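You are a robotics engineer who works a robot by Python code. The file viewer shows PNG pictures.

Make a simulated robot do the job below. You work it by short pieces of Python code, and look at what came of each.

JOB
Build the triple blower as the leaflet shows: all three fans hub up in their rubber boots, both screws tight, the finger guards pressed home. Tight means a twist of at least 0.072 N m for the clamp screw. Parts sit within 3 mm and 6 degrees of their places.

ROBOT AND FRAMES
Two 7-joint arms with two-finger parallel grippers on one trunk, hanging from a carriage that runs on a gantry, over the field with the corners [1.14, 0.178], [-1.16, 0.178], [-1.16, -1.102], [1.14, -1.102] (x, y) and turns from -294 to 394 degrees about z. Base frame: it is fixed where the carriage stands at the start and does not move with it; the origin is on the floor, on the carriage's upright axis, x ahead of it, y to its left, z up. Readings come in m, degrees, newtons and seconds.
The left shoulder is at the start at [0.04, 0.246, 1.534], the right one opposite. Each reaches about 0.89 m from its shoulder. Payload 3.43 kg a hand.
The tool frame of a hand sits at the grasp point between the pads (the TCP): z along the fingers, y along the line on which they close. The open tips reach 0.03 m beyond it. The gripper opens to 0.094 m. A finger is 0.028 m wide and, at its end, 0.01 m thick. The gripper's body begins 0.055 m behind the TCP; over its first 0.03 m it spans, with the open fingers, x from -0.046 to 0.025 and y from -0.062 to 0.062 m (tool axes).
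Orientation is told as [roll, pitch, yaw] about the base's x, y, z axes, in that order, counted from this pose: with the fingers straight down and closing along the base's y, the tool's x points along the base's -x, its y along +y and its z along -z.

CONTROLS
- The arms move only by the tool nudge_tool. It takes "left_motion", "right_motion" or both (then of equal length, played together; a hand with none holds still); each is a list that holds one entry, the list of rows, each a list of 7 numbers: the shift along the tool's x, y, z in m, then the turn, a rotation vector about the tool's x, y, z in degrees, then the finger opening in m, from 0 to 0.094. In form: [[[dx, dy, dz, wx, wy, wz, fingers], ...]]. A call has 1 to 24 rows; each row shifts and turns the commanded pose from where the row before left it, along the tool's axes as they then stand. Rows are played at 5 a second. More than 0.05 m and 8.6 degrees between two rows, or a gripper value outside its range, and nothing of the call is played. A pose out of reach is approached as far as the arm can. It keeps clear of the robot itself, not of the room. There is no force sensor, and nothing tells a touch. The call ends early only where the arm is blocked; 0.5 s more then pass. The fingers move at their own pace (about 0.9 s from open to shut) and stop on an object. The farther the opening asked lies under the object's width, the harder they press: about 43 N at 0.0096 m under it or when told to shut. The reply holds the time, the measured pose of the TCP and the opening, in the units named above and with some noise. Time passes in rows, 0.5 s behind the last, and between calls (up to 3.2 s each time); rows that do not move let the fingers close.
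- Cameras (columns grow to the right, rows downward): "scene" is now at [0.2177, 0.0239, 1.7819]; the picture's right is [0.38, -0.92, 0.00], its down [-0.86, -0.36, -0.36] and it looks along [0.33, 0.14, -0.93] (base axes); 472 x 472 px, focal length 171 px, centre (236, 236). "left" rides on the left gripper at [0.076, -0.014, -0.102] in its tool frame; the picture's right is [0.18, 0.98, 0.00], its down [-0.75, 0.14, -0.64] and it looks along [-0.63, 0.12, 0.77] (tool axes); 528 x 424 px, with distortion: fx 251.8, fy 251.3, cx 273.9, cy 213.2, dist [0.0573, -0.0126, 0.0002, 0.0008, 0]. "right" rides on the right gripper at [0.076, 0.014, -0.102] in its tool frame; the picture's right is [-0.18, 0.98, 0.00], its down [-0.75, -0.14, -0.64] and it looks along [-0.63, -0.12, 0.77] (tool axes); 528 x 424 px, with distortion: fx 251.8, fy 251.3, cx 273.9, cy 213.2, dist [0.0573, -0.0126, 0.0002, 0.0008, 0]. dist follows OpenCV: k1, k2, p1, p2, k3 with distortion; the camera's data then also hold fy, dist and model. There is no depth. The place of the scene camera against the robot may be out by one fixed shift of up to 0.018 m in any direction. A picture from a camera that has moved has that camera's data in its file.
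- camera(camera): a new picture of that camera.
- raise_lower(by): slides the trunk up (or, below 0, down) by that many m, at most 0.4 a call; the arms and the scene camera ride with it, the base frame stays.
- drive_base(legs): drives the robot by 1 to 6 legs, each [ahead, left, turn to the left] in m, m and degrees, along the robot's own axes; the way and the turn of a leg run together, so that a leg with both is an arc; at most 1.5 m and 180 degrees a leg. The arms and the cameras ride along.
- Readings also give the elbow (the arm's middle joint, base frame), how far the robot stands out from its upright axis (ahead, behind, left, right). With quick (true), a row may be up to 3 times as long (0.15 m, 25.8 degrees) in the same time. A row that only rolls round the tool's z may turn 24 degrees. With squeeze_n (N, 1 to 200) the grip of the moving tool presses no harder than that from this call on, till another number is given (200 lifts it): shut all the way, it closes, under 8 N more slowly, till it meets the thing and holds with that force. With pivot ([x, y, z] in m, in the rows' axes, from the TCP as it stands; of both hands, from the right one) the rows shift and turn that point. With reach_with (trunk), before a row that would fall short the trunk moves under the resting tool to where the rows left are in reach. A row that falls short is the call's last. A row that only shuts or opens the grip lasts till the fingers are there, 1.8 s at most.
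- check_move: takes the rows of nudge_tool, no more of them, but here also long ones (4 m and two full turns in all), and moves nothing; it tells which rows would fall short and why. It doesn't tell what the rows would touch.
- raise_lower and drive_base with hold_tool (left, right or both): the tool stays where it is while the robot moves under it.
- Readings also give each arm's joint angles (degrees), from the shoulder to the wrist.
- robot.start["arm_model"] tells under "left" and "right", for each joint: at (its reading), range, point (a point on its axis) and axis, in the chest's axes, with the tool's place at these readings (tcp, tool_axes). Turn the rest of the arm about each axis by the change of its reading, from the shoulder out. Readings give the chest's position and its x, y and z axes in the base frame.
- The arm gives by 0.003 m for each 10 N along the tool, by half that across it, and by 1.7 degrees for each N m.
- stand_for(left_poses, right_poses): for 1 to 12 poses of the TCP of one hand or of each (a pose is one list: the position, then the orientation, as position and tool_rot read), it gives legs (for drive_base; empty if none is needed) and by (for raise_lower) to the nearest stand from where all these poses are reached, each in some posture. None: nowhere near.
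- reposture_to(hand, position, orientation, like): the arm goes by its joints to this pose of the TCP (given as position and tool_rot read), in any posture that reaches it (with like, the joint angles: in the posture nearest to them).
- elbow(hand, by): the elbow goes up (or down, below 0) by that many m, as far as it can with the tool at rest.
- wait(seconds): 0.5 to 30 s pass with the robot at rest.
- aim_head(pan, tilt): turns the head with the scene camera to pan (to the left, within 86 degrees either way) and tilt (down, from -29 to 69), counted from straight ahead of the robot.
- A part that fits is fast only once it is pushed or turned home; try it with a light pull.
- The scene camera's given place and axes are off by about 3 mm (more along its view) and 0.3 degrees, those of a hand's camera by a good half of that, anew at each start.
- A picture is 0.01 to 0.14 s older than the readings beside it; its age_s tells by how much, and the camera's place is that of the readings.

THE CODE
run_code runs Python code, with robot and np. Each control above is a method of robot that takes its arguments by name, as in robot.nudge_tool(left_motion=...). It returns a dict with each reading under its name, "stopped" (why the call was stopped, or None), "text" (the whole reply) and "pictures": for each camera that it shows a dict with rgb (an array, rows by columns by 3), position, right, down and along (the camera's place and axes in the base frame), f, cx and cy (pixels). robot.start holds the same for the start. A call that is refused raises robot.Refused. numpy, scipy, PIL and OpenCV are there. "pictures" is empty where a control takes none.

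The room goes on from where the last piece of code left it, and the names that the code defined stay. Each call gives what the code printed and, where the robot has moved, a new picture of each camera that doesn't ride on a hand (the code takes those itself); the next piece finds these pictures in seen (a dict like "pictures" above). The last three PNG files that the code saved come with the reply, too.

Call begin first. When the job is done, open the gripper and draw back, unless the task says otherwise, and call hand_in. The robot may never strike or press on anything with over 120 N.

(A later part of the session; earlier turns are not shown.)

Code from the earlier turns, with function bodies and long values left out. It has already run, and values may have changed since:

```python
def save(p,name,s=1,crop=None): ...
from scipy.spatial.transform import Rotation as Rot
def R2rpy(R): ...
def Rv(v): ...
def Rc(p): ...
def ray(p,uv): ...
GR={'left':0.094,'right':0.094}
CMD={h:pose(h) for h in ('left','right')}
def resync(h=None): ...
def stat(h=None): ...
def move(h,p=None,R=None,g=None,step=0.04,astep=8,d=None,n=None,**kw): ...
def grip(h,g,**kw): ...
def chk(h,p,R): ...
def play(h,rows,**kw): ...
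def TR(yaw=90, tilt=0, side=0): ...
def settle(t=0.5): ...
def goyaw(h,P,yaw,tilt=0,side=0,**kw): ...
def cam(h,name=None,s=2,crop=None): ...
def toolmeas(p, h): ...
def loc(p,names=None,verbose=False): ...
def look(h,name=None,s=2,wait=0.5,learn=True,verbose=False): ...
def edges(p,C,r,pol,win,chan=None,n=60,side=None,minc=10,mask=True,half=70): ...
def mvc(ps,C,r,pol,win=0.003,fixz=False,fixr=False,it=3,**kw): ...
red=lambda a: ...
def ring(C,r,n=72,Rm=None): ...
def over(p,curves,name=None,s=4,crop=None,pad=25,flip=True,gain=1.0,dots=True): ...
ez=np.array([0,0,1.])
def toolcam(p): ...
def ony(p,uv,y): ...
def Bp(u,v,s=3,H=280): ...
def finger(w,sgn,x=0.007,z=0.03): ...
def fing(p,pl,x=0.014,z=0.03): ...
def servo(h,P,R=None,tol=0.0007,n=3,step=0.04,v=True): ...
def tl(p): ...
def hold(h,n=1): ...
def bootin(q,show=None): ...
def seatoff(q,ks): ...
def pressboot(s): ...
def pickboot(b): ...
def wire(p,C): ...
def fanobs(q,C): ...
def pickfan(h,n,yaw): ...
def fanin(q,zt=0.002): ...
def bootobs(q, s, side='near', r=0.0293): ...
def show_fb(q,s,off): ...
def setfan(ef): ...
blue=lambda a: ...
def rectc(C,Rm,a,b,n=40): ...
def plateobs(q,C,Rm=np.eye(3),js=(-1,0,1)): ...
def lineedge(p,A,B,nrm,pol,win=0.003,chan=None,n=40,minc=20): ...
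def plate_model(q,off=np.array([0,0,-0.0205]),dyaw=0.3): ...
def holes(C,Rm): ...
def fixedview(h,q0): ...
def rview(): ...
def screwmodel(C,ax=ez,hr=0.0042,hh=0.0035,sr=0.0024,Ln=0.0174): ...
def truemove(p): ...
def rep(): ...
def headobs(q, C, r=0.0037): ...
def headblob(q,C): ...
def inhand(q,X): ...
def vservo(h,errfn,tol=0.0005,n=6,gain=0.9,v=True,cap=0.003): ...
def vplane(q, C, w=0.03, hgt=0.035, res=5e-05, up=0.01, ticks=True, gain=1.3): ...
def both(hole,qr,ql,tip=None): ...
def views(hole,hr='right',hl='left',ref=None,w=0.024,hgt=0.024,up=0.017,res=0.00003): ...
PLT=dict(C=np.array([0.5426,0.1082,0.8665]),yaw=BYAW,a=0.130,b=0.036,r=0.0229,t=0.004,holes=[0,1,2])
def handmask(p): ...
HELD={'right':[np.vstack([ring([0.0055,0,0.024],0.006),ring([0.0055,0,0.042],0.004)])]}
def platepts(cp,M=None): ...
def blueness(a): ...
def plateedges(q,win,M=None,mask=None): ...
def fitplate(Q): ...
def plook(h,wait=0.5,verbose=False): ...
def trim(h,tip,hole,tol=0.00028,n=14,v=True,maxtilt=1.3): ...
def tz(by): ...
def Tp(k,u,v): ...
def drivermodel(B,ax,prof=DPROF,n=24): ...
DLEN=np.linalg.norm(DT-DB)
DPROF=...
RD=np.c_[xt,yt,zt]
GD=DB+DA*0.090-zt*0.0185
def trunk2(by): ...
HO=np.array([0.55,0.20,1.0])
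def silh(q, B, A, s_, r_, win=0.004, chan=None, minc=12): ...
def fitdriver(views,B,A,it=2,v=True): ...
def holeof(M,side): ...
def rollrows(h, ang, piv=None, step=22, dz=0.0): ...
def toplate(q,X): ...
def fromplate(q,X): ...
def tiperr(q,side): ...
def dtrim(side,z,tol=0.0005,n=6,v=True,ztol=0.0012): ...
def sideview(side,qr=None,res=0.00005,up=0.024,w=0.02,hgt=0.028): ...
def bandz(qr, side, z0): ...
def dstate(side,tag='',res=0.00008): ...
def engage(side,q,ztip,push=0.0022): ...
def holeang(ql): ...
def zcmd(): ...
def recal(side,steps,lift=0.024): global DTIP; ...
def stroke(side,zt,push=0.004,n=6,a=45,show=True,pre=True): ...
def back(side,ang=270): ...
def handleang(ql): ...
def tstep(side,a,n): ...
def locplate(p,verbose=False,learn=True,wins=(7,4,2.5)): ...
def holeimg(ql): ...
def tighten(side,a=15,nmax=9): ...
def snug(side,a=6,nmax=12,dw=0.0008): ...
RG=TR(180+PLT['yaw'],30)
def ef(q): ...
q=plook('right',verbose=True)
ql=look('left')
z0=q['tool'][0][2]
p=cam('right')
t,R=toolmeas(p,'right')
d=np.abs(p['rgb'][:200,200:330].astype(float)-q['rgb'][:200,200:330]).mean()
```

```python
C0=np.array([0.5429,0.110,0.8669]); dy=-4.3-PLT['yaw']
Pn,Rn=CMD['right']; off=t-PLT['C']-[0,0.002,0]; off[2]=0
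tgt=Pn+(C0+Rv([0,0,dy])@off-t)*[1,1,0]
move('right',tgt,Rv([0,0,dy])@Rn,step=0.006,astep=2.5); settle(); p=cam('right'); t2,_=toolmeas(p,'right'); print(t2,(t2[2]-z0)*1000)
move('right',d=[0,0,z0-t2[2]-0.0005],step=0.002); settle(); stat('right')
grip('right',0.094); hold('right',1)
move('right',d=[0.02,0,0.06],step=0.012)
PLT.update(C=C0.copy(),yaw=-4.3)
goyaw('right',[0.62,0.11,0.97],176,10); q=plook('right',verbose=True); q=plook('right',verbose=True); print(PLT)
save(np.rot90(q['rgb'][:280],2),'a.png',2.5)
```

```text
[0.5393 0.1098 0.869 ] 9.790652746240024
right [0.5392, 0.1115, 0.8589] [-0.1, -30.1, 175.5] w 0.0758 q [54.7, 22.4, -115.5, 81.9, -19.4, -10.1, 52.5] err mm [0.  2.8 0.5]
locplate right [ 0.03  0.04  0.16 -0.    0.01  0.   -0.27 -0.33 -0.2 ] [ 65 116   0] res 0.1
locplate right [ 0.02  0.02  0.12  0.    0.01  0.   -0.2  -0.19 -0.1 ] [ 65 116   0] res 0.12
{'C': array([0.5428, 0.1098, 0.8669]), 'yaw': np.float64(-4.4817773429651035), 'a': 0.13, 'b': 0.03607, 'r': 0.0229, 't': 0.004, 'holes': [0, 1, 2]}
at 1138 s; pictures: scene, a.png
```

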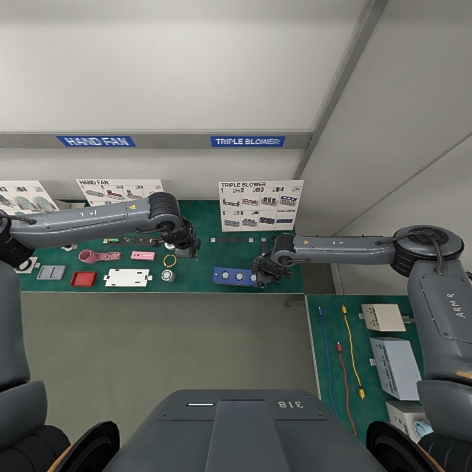

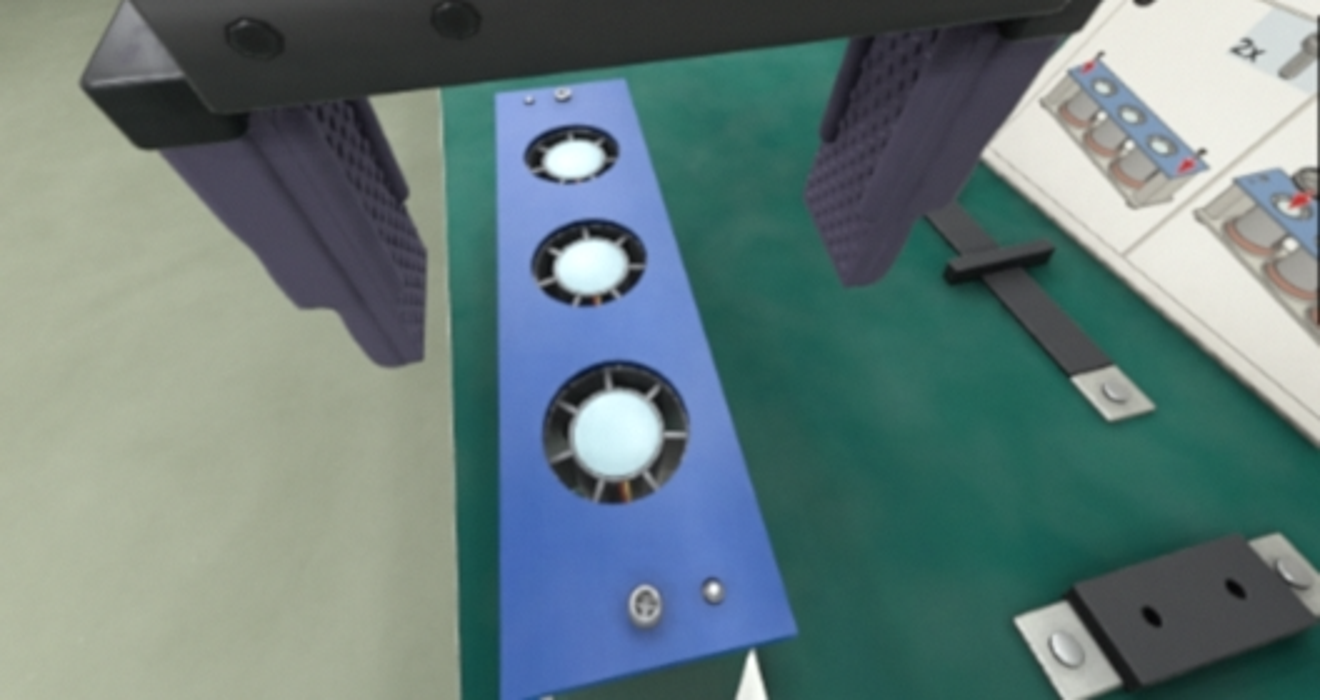

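```python
t=toolcam(ql); d=ray(t,(268.8,91)); o=t['position']; print(o+d*((0.161-o[2])/d[2]))
goyaw('right',[0.70,0.14,0.97],180,30); goyaw('right',[0.76,0.20,0.98],180,45)
move('left',[0.56,0.22,1.07],TR(60)); look('left')
goyaw('right',[0.68,0.21,0.985],180,50); qr=look('right')
VW=[];ims=[]
for k in range(4):
    if k: play('left',rollrows('left',80,None,step=23))
    ql=look('left'); qr=fixedview('right',qr); P,R=ql['tool']
    # the right camera's picture, placed in the left tool's frame
    v=dict(qr); v['position']=R.T@(qr['position']-P); v['right'],v['down'],v['along']=(R.T@Rc(qr)).T; VW.append(v)
Bt=np.array([-0.001,0,-0.044]); At=np.array([0.05,0,1]); At/=np.linalg.norm(At)
SS=[(s_,0.003) for s_ in np.arange(0.112,0.19,0.006)]
Bt,At=fitdriver([(v,SS) for v in VW],Bt,At,it=3)
save(np.hstack([over(v,drivermodel(Bt,At,DPROF,12),None,4,crop=(225,70,325,250)) for v in VW]),'a.png')
```

```text
[ 0.0087 -0.0054  0.161 ]
driver fit n 51 res 0.16 [-0.0011  0.0026 -0.0439] [ 0.0515 -0.0392  0.9979] tip [ 0.0094 -0.0055  0.1612]
at 1150 s; pictures: scene, a.png
```

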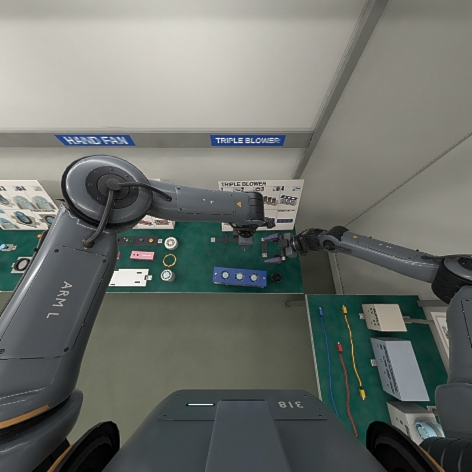

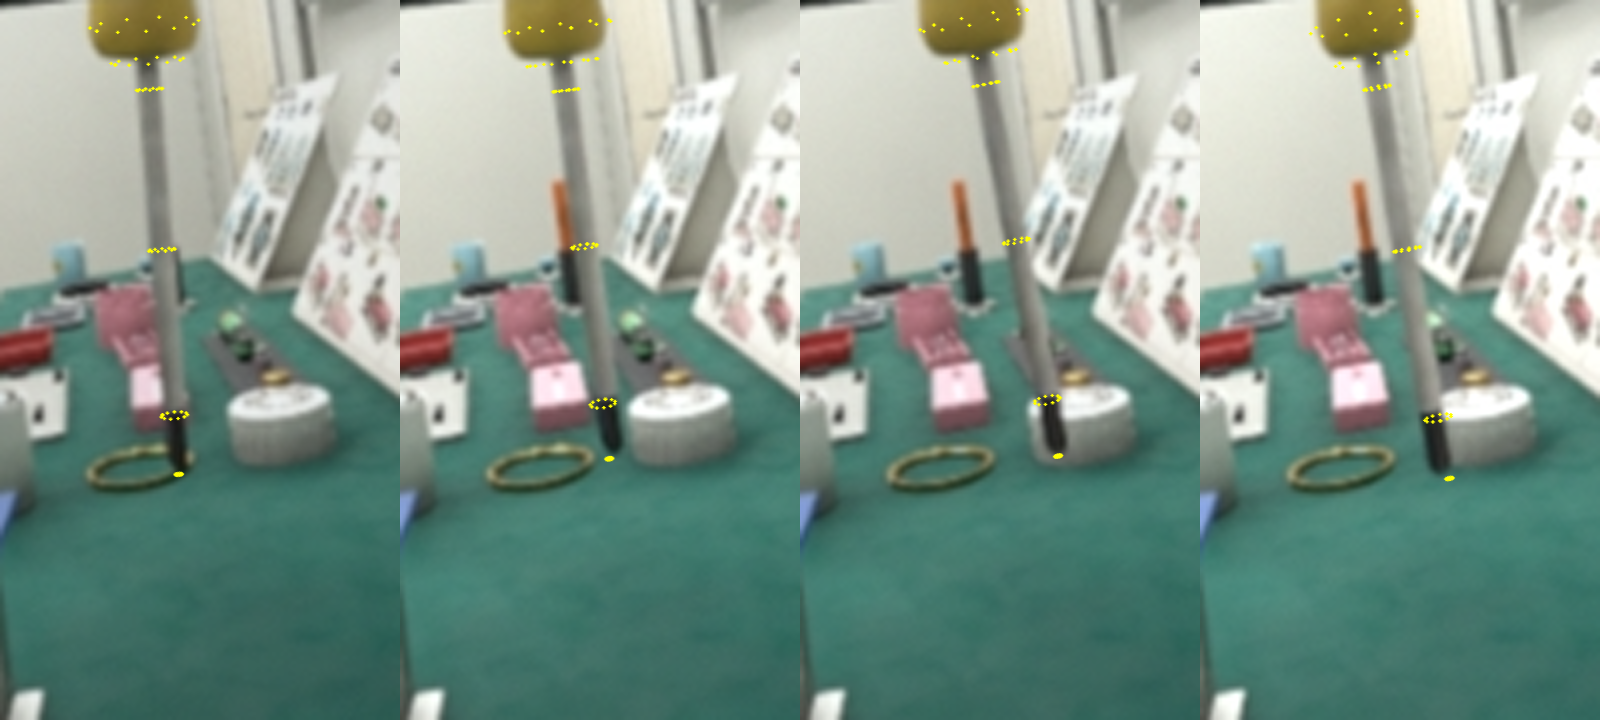

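```python
DTIP=np.array([0.0091,-0.0054,0.160]); DAX=At.copy()
def rollrows(h,ang,piv=None,step=8,dz=0.0):
    n=int(np.ceil(abs(ang)/min(step,8))); a=ang/n; d=DTIP-Rv(DAX*a)@DTIP+DAX*dz/n
    return [[*map(float,d),*map(float,DAX*a),GR[h]]]*n
RAL=Rot.align_vectors([ez],[DAX])[0].as_matrix()
goyaw('right',[0.78,0.16,0.96],178,44); goyaw('right',[0.72,0.105,0.93],176,44); goyaw('right',[0.710,0.106,0.900],176,44)
goyaw('left',[0.58,0.18,1.08],-60)
RL=TR(40)@RAL; HR=holeof(PLT,1)
move('left',HR+ez*0.05-RL@DTIP,RL); look('left'); move('left',HR+ez*0.02-RL@DTIP,RL,step=0.01)
ql=dtrim(1,0.0085,tol=0.0005,ztol=0.0008) if abs(tiperr(plook('left'),1)[2]-0.02)<0.004 else None
qr=plook('right',verbose=True); stat('left')
save(np.hstack([sideview(1,qr,0.00004),vplane(ql,holeof(ql['M'],1),0.02,0.028,0.00004,0.024)]),'a.png'); print(bandz(qr,1,0.0085+0.015)-0.0152)
```

```text
dtrim [ 0.88  0.02 11.07] ['plate82'] [ 2.3 -2.9 39.8]
  dtrim [0.53 0.59 0.74] ['plate82'] [ 2.4 -2.9 39.7]
  dtrim [-0.51 -0.46  0.47] ['plate84'] [ 2.4 -2.9 39.8]
  dtrim [0.5  0.47 0.24] ['plate82'] [ 2.3 -2.9 39.8]
  dtrim [-0.67  0.39 -0.2 ] ['plate84'] [ 2.3 -2.9 39.8]
  dtrim [-0.59  0.37 -0.12] ['plate84'] [ 2.3 -2.9 39.8]
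locplate right [-0.71  0.    0.84  0.01  0.07 -0.    0.45 -0.    0.02] [ 40 128  24] res 0.13
left [0.661, 0.1016, 1.0351] [2.4, -2.9, 39.7] w 0.0302 q [78.6, -12.5, -109.5, 82.2, -71.2, -12.4, 134.4] err mm [-0.   1.8 -1.1]
0.009300000000000001
at 1168 s; pictures: scene, a.png
```

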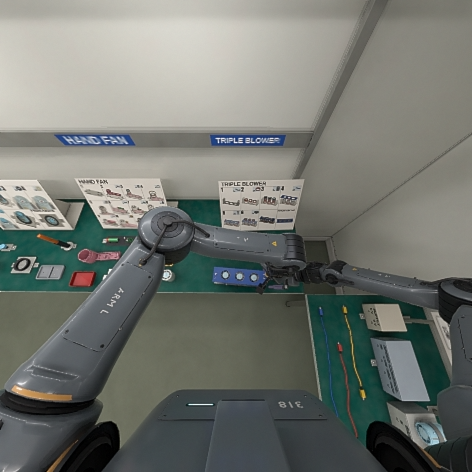

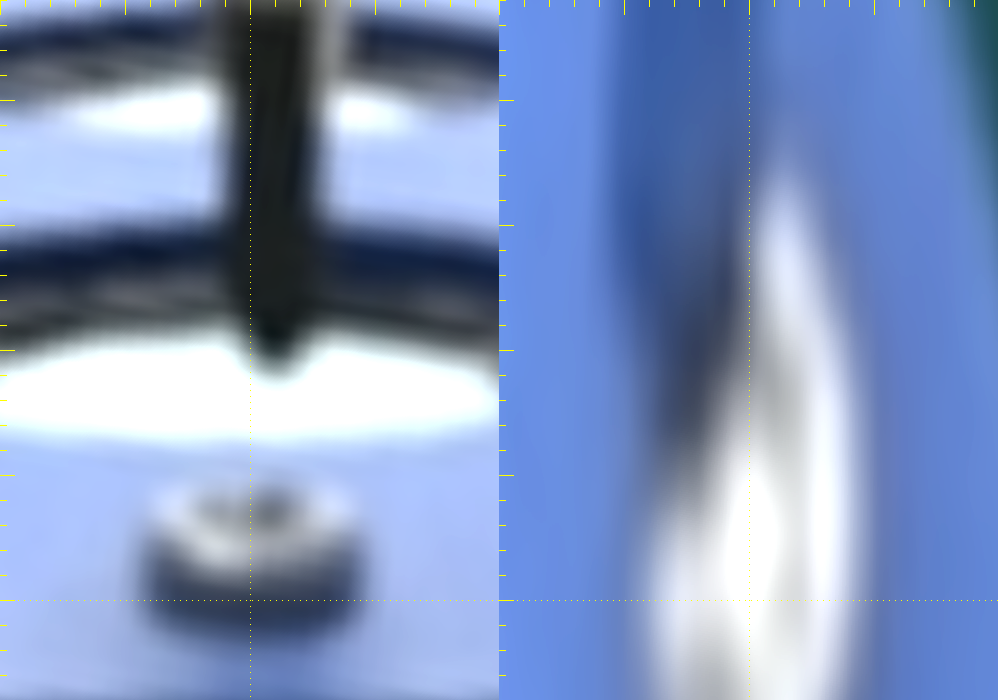

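```python
stat()
```

```text
left [0.661, 0.1016, 1.0351] [2.4, -2.9, 39.7] w 0.0302 q [78.6, -12.5, -109.5, 82.2, -71.2, -12.4, 134.4] err mm [-0.   1.8 -1.1]
right [0.711, 0.1086, 0.8992] [-0.1, -44.1, 175.9] w 0.094 q [55.2, 50.9, -115.5, 91.3, -9.6, 13.2, 36.8] err mm [ 1.   2.6 -0.8]
at 1168 s; pictures: none, as the robot has not moved
```

```python
a=cam('left','l.png'); b=cam('right','r.png'); c=cam('scene','s.png')
```

```text
at 1168 s; pictures: l.png, r.png, s.png
```

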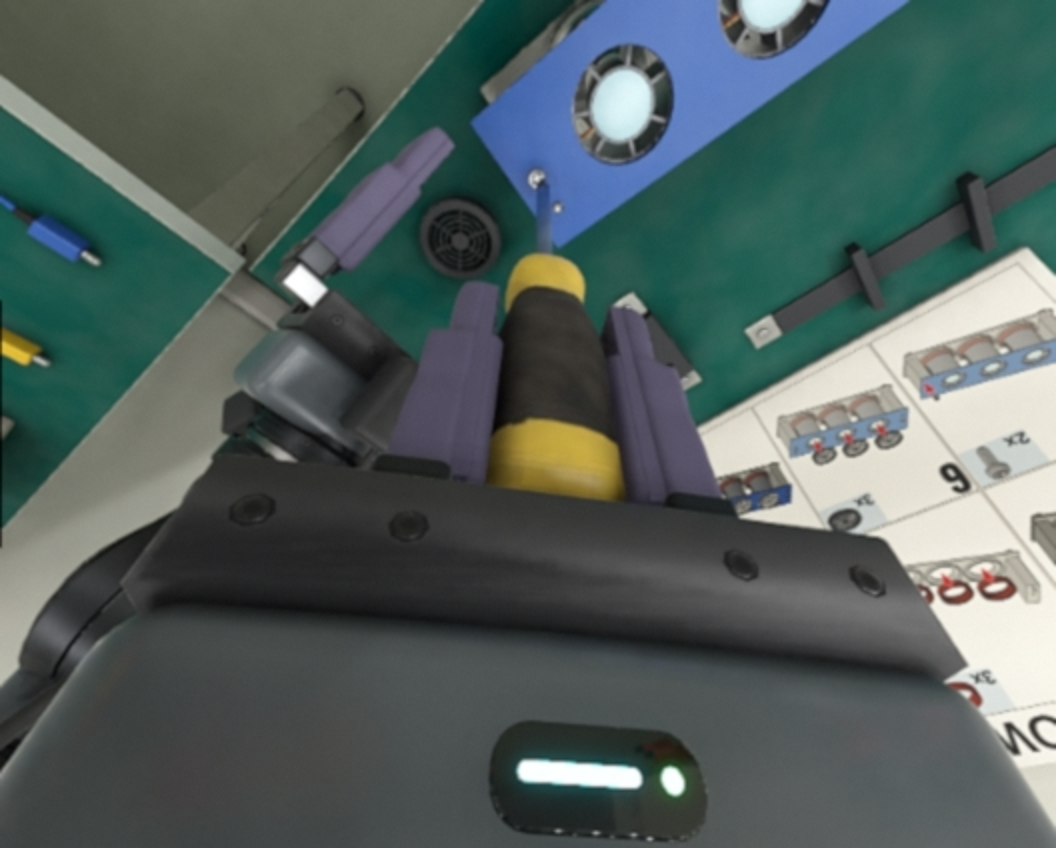

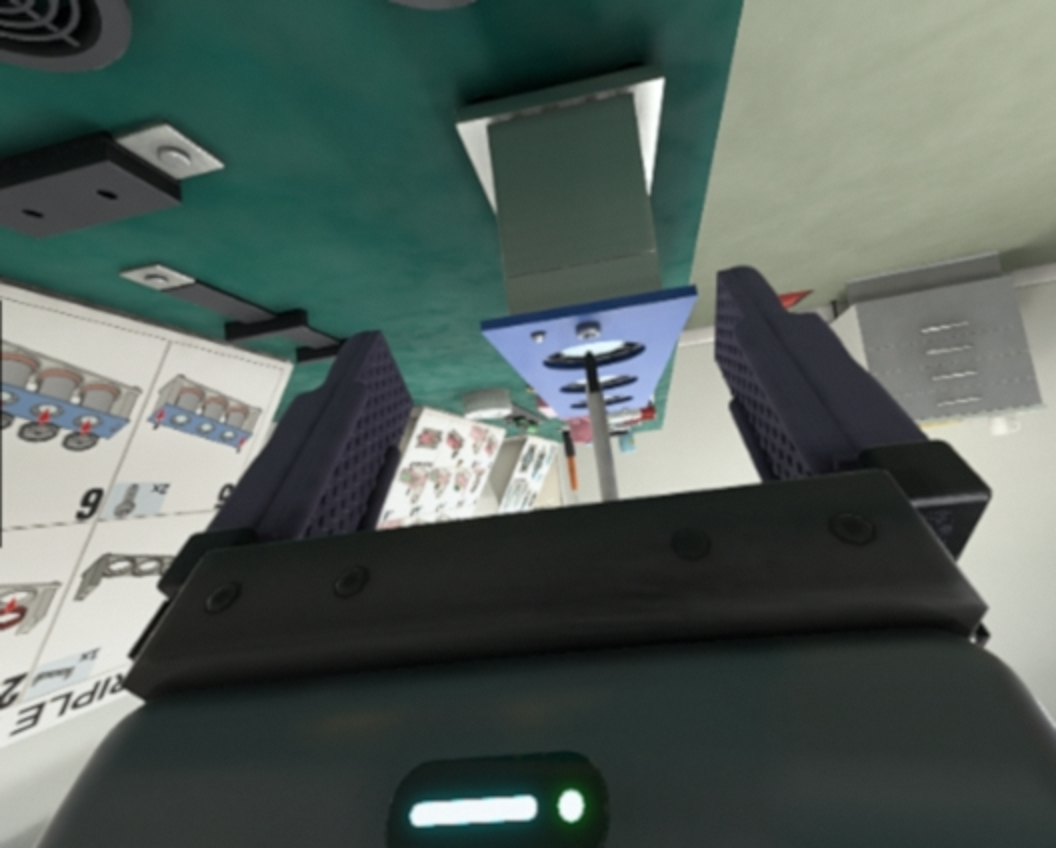

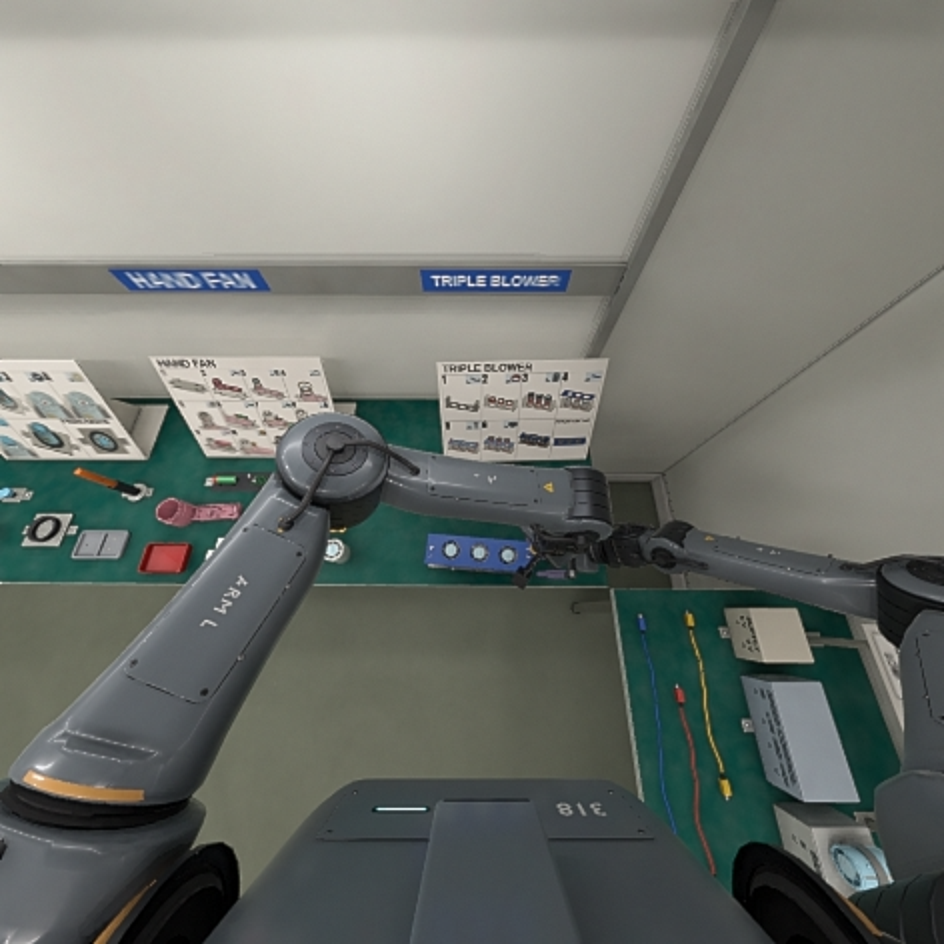

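```python
ql=plook('left'); qr=plook('right',0)
print(tiperr(ql,1)*1000, ql['feat'], qr['feat'])
P,R=ql['tool']; T=P+R@DTIP; A=R@DAX
Tl=toplate(ql,T); Al=Rv([0,0,ql['M']['yaw']]).T@A
def curves(q):
    ax=np.array([fromplate(q,Tl-Al*s) for s in np.linspace(0,0.05,11)])
    sc=ring(holeof(q['M'],1)+ez*0.0037,0.0035,16)
    return [ax,sc]
i1=over(ql,curves(ql),s=10,pad=15); i2=over(qr,curves(qr),s=8,pad=15)
save(i1,'a.png'); save(i2,'b.png')
```

```text
[-0.6029  0.3393  8.4478] ['plate84'] ['plate190']
at 1168 s; pictures: scene, a.png, b.png
```

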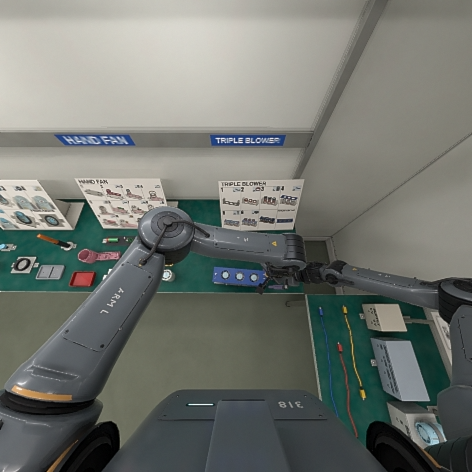

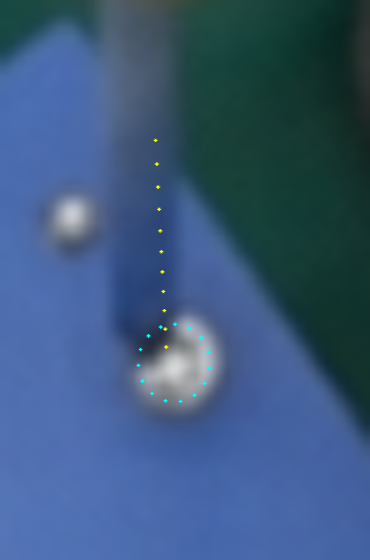

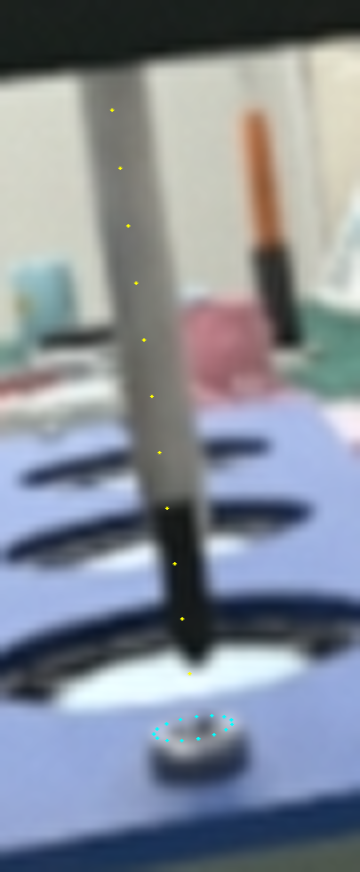

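```python
print(DPROF)
def toPL(q):
    # camera expressed in plate frame
    M=q['M']; Rm=Rv([0,0,M['yaw']]); o=dict(q)
    o['position']=Rm.T@(q['position']-M['C'])
    for k in ('right','down','along'): o[k]=Rm.T@q[k]
    o['tool']=(Rm.T@(q['tool'][0]-M['C']),Rm.T@q['tool'][1]); return o
pl,pr=toPL(ql),toPL(qr)
B=Tl-Al*DLEN
for q,ss in ((pl,[0.02,0.03,0.04,0.06,0.08,0.11,0.13,0.15,0.17,0.18]),(pr,[0.16,0.165,0.17,0.175,0.18,0.185,0.193,0.197,0.2])):
    for s_ in ss:
        r_=0.003 if s_>0.1 else 0.015
        if s_>0.19: r_=0.0022
        n,c,r=silh(q,B,Al,s_,r_,win=0.004); print(q['h'],s_,n.round(2),round(c*1000,2),round(r*1000,2))
```

```text
[(0.004, 0.011), (0.012, 0.017), (0.03, 0.017), (0.055, 0.017), (0.08, 0.0127), (0.094, 0.0135), (0.103, 0.009), (0.11, 0.00325), (0.15, 0.00325), (0.191, 0.00325), (0.2055, 0.0008)]
left 0.02 [ 0.84 -0.54 -0.  ] 0.04 14.7
left 0.03 [ 0.84 -0.54 -0.  ] 0.95 13.54
left 0.04 [ 0.84 -0.54 -0.  ] -1.95 15.78
left 0.06 [ 0.84 -0.54 -0.  ] -1.28 14.41
left 0.08 [ 0.84 -0.54 -0.  ] -0.99 17.16
left 0.11 [ 0.84 -0.54 -0.  ] -2.76 3.83
left 0.13 [ 0.84 -0.54 -0.  ] -1.07 2.75
left 0.15 [ 0.84 -0.54 -0.  ] -0.8 2.69
left 0.17 [ 0.84 -0.54 -0.  ] -1.33 5.19
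left 0.18 [ 0.84 -0.54 -0.  ] 0.9 5.37
right 0.16 [ 0.01  1.   -0.  ] 0.35 2.81
right 0.165 [ 0.01  1.   -0.  ] 0.38 2.86
right 0.17 [ 0.01  1.   -0.  ] 0.5 2.92
right 0.175 [ 0.01  1.   -0.  ] 0.36 2.67
right 0.18 [ 0.01  1.   -0.  ] 0.25 2.88
right 0.185 [ 0.01  1.   -0.  ] 0.42 2.79
right 0.193 [ 0.01  1.   -0.  ] 0.59 1.87
right 0.197 [ 0.01  1.   -0.  ] 0.69 1.94
right 0.2 [ 0.01  1.   -0.  ] 0.68 1.92
at 1168 s; pictures: none, as the robot has not moved
```

```python
Pp,Rp=pl['tool']
Tn=Tl+np.array([-0.00145,0.0007,0.0009]); Bn=B+np.array([0.0,0.0,0.0009])
DTIP=Rp.T@(Tn-Pp); Bt=Rp.T@(Bn-Pp); DAX=(DTIP-Bt)/np.linalg.norm(DTIP-Bt); At=DAX.copy()
print(DTIP,DAX,Bt,'axis in plate',(Tn-Bn)/np.linalg.norm(Tn-Bn))
print(type(HELD['left']))
q=dtrim(1,0.0065,tol=0.0005)
def both(side=1):
    global Tl,Al
    ql=plook('left'); qr=plook('right',0)
    P,R=ql['tool']; T=P+R@DTIP; A=R@DAX
    Tl=toplate(ql,T); Al=Rv([0,0,ql['M']['yaw']]).T@A
    print('tip',(tiperr(ql,side)*1000).round(2),'axis',Al.round(3),'bandz',round((bandz(qr,side,Tl[2]+0.0152)-0.0152)*1000,2))
    i1=over(ql,curves(ql),s=10,pad=15); i2=sideview(side,qr,0.00006,up=0.028,hgt=0.032)
    H_=max(i1.shape[0],i2.shape[0]); pad=lambda i:np.pad(i,((0,H_-i.shape[0]),(0,0),(0,0)))
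    save(np.hstack([pad(i1),pad(i2)]),'a.png',1.4); return ql,qr
ql,qr=both()
```

```text
[ 0.0096 -0.0039  0.1591] [ 0.0542 -0.0318  0.998 ] [-0.0015  0.0027 -0.046 ] axis in plate [-0.0085  0.003  -1.    ]
<class 'list'>
  dtrim [-2.05  1.12  2.79] ['plate84'] [ 2.3 -2.9 39.8]
  dtrim [ 0.66 -0.24 -0.18] ['plate81'] [ 2.4 -2.9 39.7]
  dtrim [-0.65 -0.27  0.08] ['plate84'] [ 2.4 -2.9 39.8]
  dtrim [ 0.4  -0.27 -0.22] ['plate83'] [ 2.4 -2.9 39.8]
tip [ 0.3  -0.23  6.27] axis [-0.01   0.004 -1.   ] bandz 6.07
at 1172 s; pictures: scene, a.png
```

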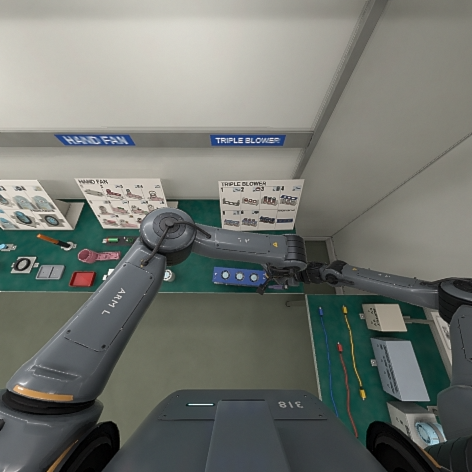

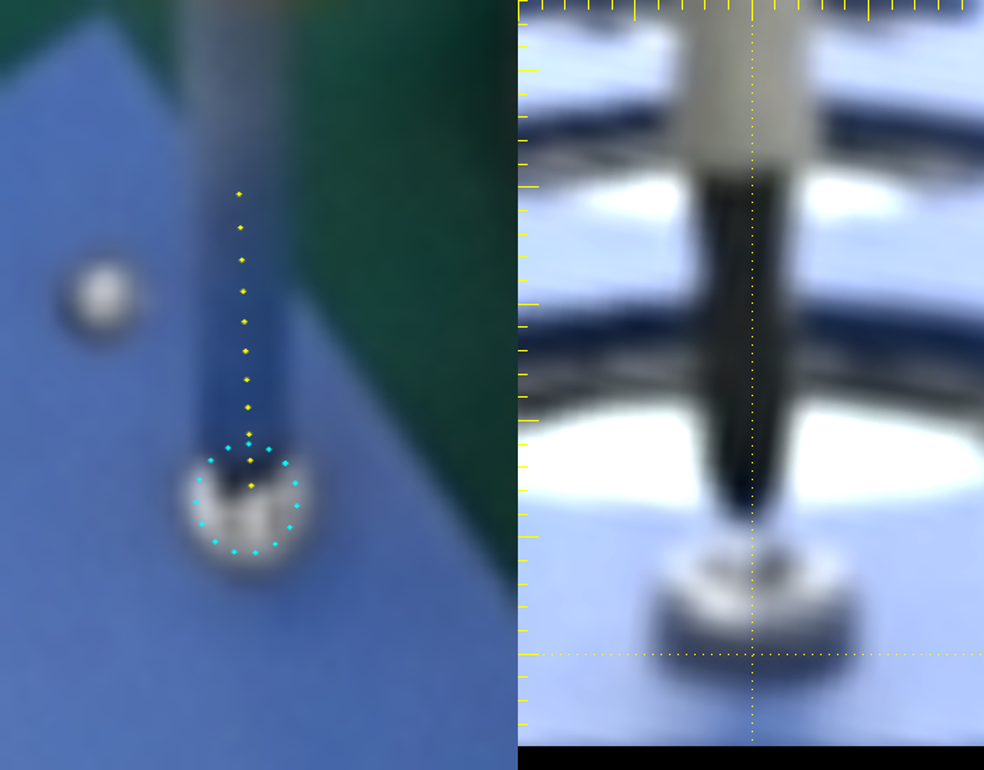

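```python
e=tiperr(ql,1)
move('left',d=[0,0,0.0013-0.0015-e[2]],step=0.003)
grip('left',0,squeeze_n=12)
ql,qr,im=dstate(1,'engaged'); ims=[im]; yaw0=qr['M']['yaw']; yl0=ql['M']['yaw']; print(yl0)
save(im,'a.png',2)
```

```text
engaged cmd z 0.9 tip [ 0.75 -0.03  2.59] bit z side 2.09 w 0.0303 yaw 40 plate [542.9 109.9] -4.41
-4.373642832402053
at 1174 s; pictures: scene, a.png
```

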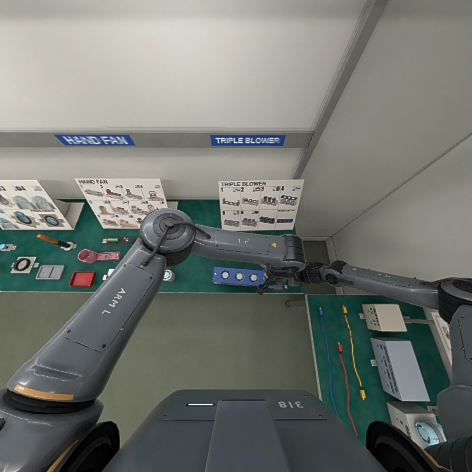

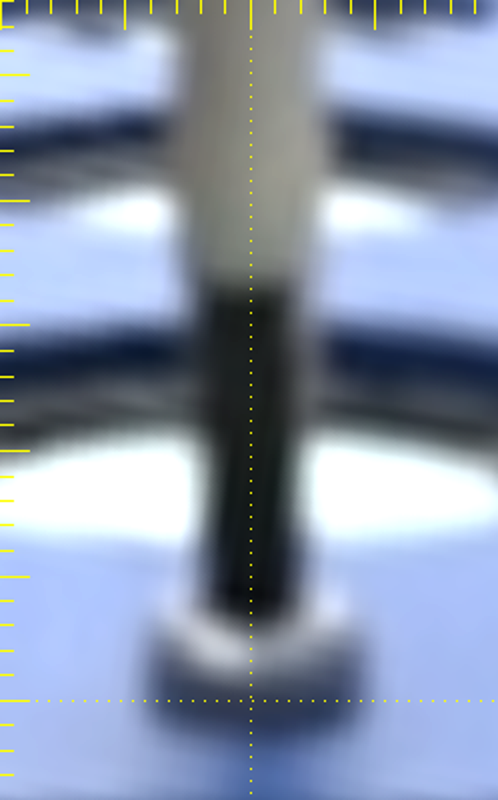

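```python
move('left',d=[0,0,-0.0018],step=0.003)
ql,qr,im=dstate(1,'pushed'); ims=[im]; w0=ql['w']
def guarded(nmax=12,a=5):
    global ql,qr,w0
    for k in range(nmax):
        play('left',rollrows('left',a,DTIP,step=2.5)); ql,qr,im=dstate(1,'+%d'%(a*(k+1))); ims.append(im)
        print('    left-cam plate yaw %.2f'%ql['M']['yaw'], 'hole ang' )
        w0=min(w0,ql['w'])
        if abs(ql['M']['yaw']-yl0)>0.6 or abs(qr['M']['yaw']-yaw0)>0.5: print('plate turns'); break
        if ql['w']>w0+0.0008: print('handle slips'); break
guarded(10)
save(np.hstack(ims[-6:]),'a.png',1.0)
```

```text
pushed cmd z -0.9 tip [0.82 0.33 2.54] bit z side 2.04 w 0.0303 yaw 40 plate [542.9 109.7] -4.35
+5 cmd z -0.9 tip [0.86 0.33 2.28] bit z side 2.18 w 0.0303 yaw 35 plate [543.2 109.9] -4.41
    left-cam plate yaw -4.47 hole ang
+10 cmd z -0.9 tip [0.97 0.23 2.24] bit z side 2.04 w 0.0303 yaw 30 plate [543.3 109.8] -4.43
    left-cam plate yaw -4.41 hole ang
+15 cmd z -0.9 tip [1.08 0.06 2.46] bit z side 2.06 w 0.0303 yaw 25 plate [543.3 109.9] -4.42
    left-cam plate yaw -4.41 hole ang
+20 cmd z -0.9 tip [ 1.11 -0.01  2.63] bit z side 2.13 w 0.0303 yaw 20 plate [543.2 109.8] -4.36
    left-cam plate yaw -4.45 hole ang
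+25 cmd z -0.9 tip [1.21 0.07 2.31] bit z side 2.11 w 0.0303 yaw 15 plate [543.2 109.9] -4.44
    left-cam plate yaw -4.47 hole ang
+30 cmd z -0.9 tip [ 1.14 -0.25  2.41] bit z side 2.11 w 0.0303 yaw 10 plate [543. 110.] -4.42
    left-cam plate yaw -4.43 hole ang
+35 cmd z -0.9 tip [ 1.17 -0.06  2.35] bit z side 2.15 w 0.0303 yaw 5 plate [543.  109.9] -4.41
    left-cam plate yaw -4.46 hole ang
+40 cmd z -0.9 tip [ 1.11 -0.23  2.49] bit z side 2.19 w 0.0303 yaw -0 plate [543.  109.9] -4.41
    left-cam plate yaw -4.52 hole ang
+45 cmd z -0.9 tip [ 1.24 -0.31  2.36] bit z side 2.26 w 0.0303 yaw -5 plate [543.3 110.2] -4.41
    left-cam plate yaw -4.48 hole ang
+50 cmd z -0.9 tip [ 1.1  -0.41  2.33] bit z side 2.03 w 0.0303 yaw -10 plate [543.2 110.3] -4.42
    left-cam plate yaw -4.48 hole ang
at 1188 s; pictures: scene, a.png
```

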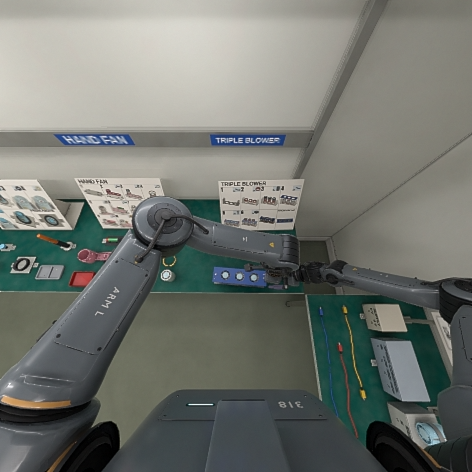

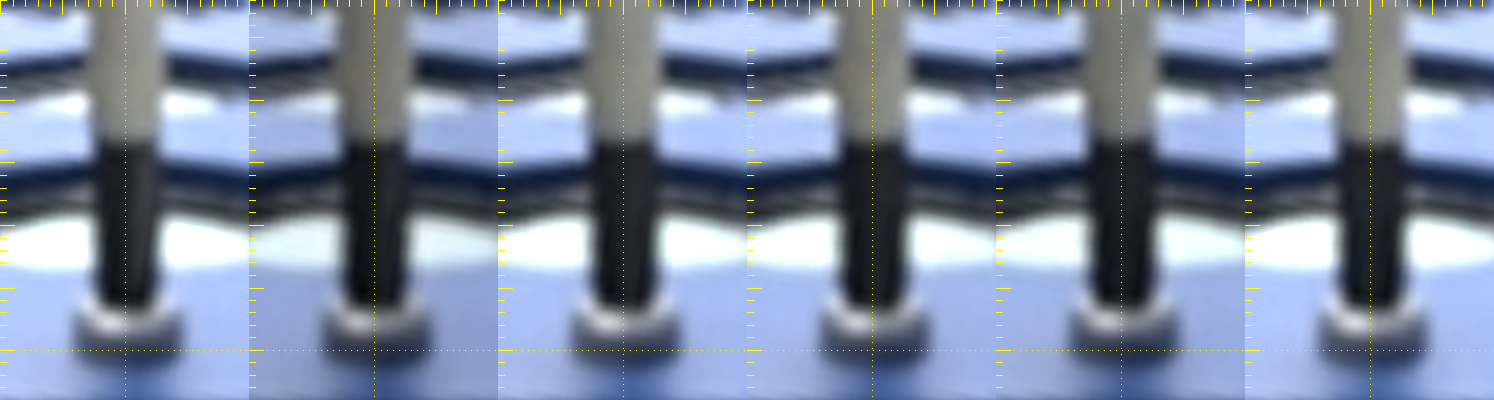

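```python
guarded(12)
save(np.hstack(ims[-6:]),'a.png',1.0)
```

```text
+5 cmd z -0.9 tip [ 1.3  -0.49  1.16] bit z side 1.26 w 0.0303 yaw -15 plate [543.  110.2] -4.37
    left-cam plate yaw -4.49 hole ang
+10 cmd z -0.9 tip [ 0.55 -0.81  1.02] bit z side 1.32 w 0.0302 yaw -20 plate [543.1 110.4] -4.43
    left-cam plate yaw -4.43 hole ang
+15 cmd z -0.9 tip [-0.17 -1.2   1.33] bit z side 1.33 w 0.0302 yaw -25 plate [543.  110.4] -4.4
    left-cam plate yaw -4.43 hole ang
+20 cmd z -0.9 tip [ 0.58 -2.7   1.07] bit z side 1.37 w 0.0302 yaw -29 plate [543.1 110. ] -4.4
    left-cam plate yaw -4.54 hole ang
+25 cmd z -0.9 tip [-0.12 -2.    0.82] bit z side 1.42 w 0.0307 yaw -35 plate [543. 110.] -4.47
    left-cam plate yaw -4.54 hole ang
+30 cmd z -0.9 tip [-2.52 -1.83  0.4 ] bit z side 1.50 w 0.031 yaw -40 plate [543.2 109.8] -4.38
    left-cam plate yaw -4.42 hole ang
+35 cmd z -0.9 tip [-1.69 -1.61  0.11] bit z side 1.41 w 0.0314 yaw -45 plate [543.  109.9] -4.42
    left-cam plate yaw -4.55 hole ang
handle slips
at 1197 s; pictures: scene, a.png
```

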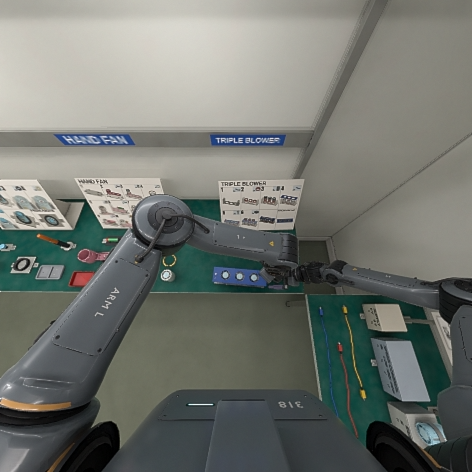

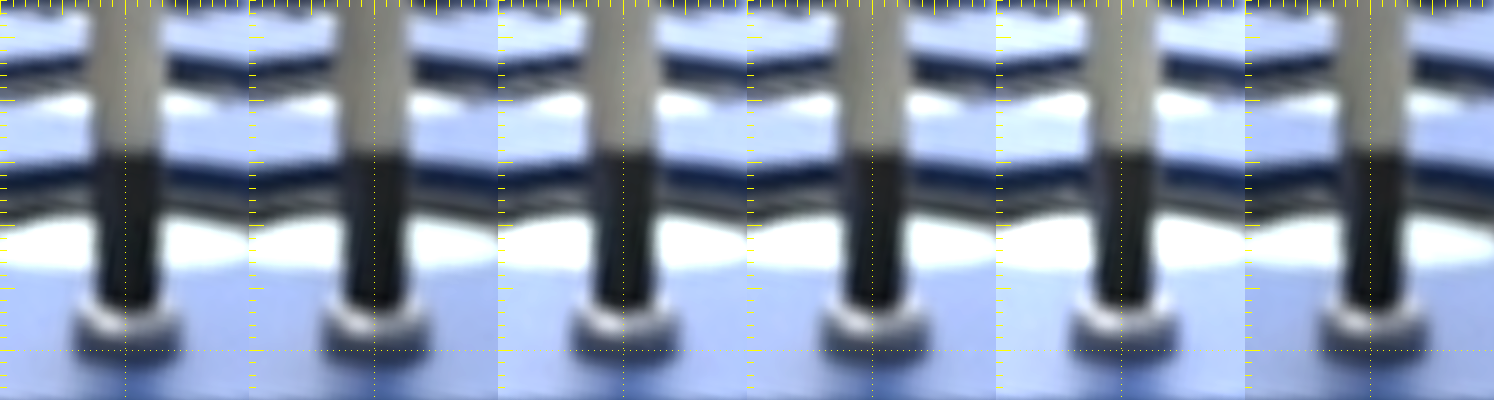

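```python
move('left',d=[0,0,0.004],step=0.002)
move('left',d=[0,0,0.016],step=0.005)
ql,qr,im=dstate(1,'out')
grip('left',0,squeeze_n=25)
move('left',d=[0,0,0.04],step=0.02)
qr=plook('right')
i0=sideview(1,qr,0.00005,up=0.012,hgt=0.02)
save(i0,'a.png',1.5)
move('right',d=[0.04,0,0.05],step=0.02)
stat()
ql=plook('left'); save(ql,'l.png',2); print(ql['M']['C'],ql['M']['yaw'])
```

```text
out cmd z 19.1 tip [-4.19 -0.53 14.52] bit z side 12.02 w 0.0316 yaw -45 plate [543.  105.9] -6.57
left [0.6609, 0.0998, 1.0845] [1.8, -3.1, -45.0] w 0.0311 q [90.7, -11.1, -112.3, 89.6, -64.1, 1.0, 55.4] err mm [ 0.1  1.8 -0.6]
right [0.7509, 0.1075, 0.9512] [-0.1, -44.1, 176.0] w 0.094 q [60.7, 60.9, -115.0, 99.8, -15.1, 14.9, 35.4] err mm [0.9 1.5 1.2]
[0.5436 0.1117 0.8669] -3.6072296540826994
at 1204 s; pictures: scene, a.png, l.png
```

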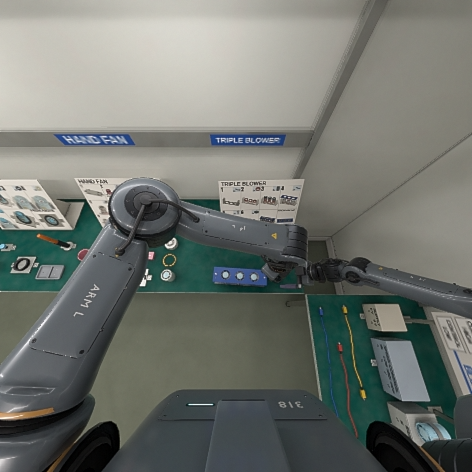

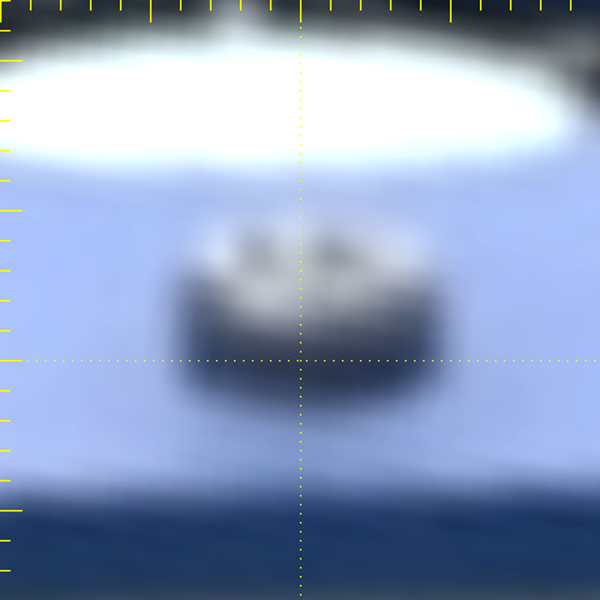

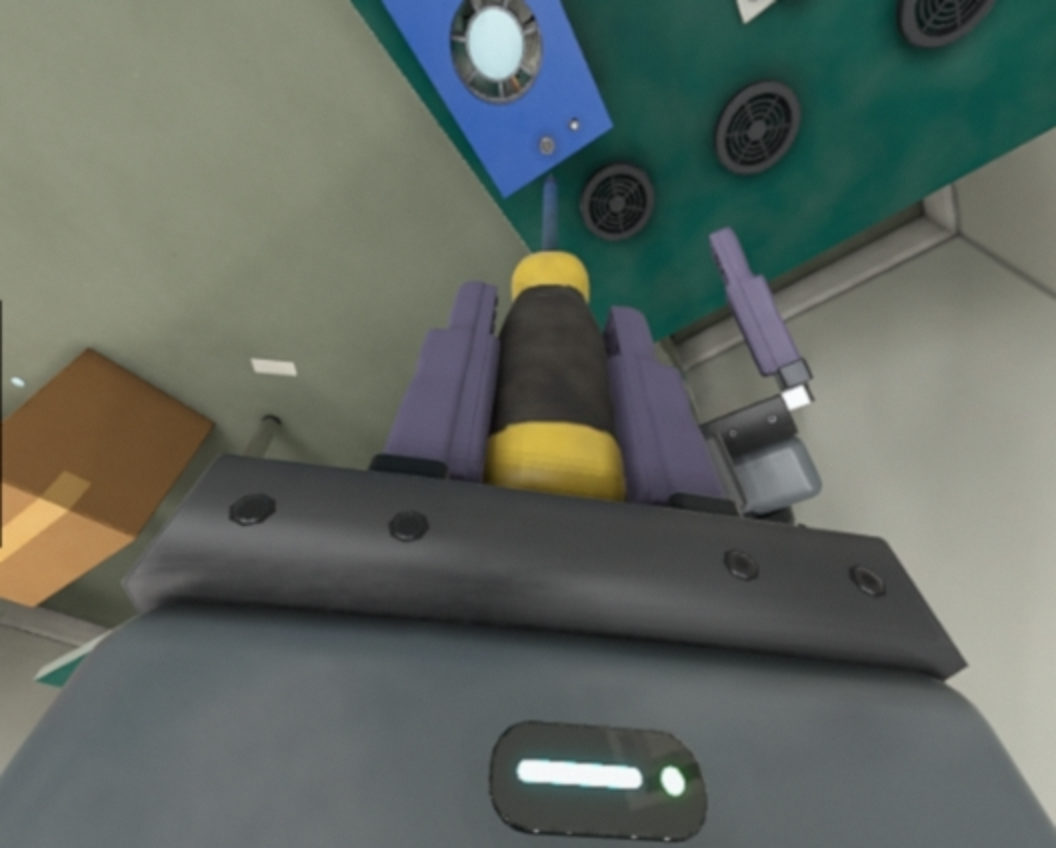

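```python
save(im,'a.png',2)
qr=plook('right'); save(np.rot90(qr['rgb'],2),'b.png',2); print(qr['M']['C'],qr['M']['yaw'],qr['feat'],qr['res'],qr['d'].round(2))
ql=plook('left',0,True); print(ql['M']['C'],ql['M']['yaw'])
```

```text
[0.5436 0.1118 0.8669] -3.628878722474767 ['plate227'] 0.13491320602777374 [-0.21 -0.11 -0.13 -0.01  0.04 -0.01  0.14  0.45  0.34]
locplate left [-0.03 -0.03 -0.46 -0.   -0.   -0.    0.26  0.3   0.49] [ 5 39 29] res 0.11
[0.5437 0.1117 0.8669] -3.475902520641252
at 1204 s; pictures: scene, a.png, b.png
```

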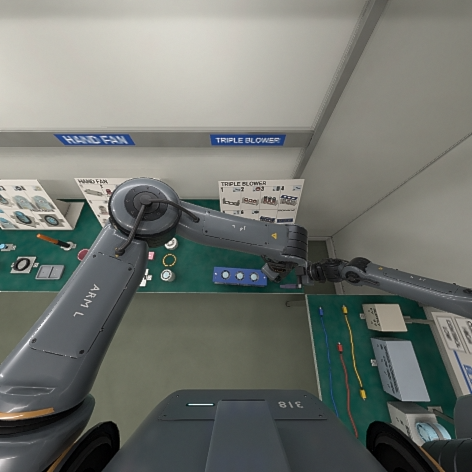

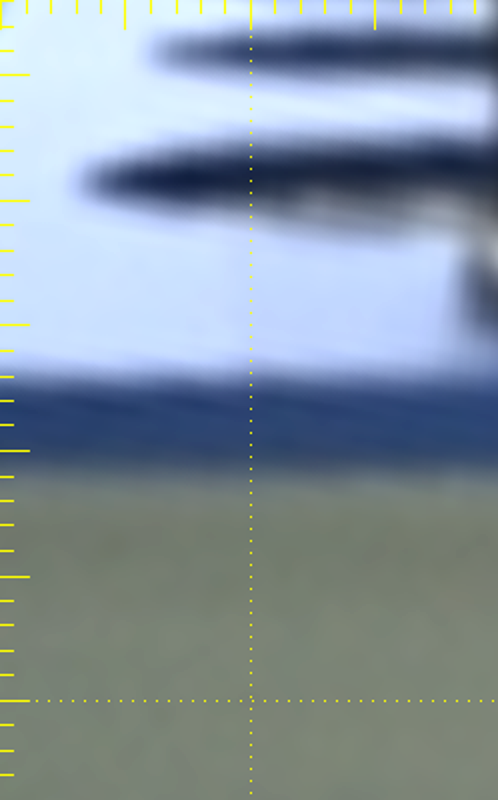

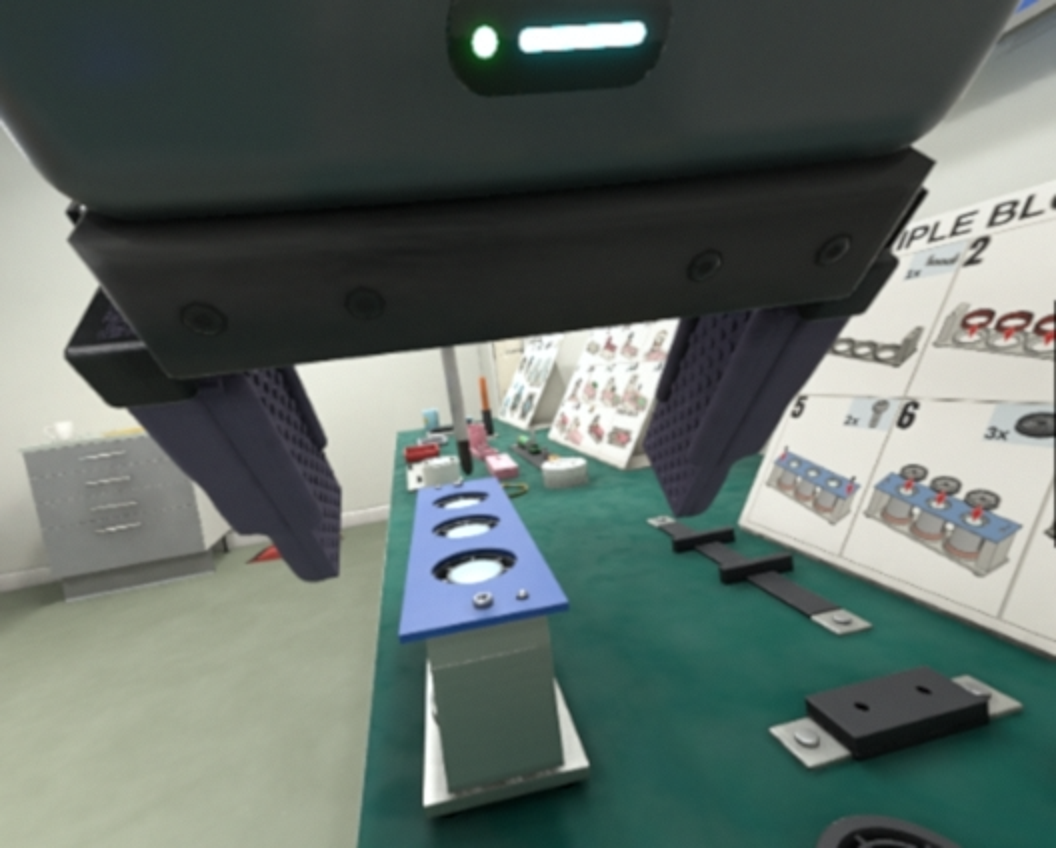

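```python
print(RAL.round(3), HO, GD, R2rpy(RD))
move('left',d=[0,0,0.02])
RL0=TR(0)@RAL
move('left',[0.529,0.20,1.10],RL0)
stat('left')
chk('right',[0.63,0.20,1.0],TR(180,90))
ql=cam('left','l.png')
```

```text
[[ 0.999  0.001 -0.051]
 [ 0.001  0.999  0.039]
 [ 0.051 -0.039  0.998]] [0.55 0.2  1.  ] [0.8379 0.2058 0.8132] [  0.      -5.1076 -93.7526]
left [0.5268, 0.202, 1.0984] [1.9, -3.2, -0.4] w 0.0311 q [88.8, 11.0, -109.0, 92.1, -67.4, -3.2, 79.9] err mm [-2.2  2.  -1.6]
every row is in reach
at 1207 s; pictures: scene, l.png
```

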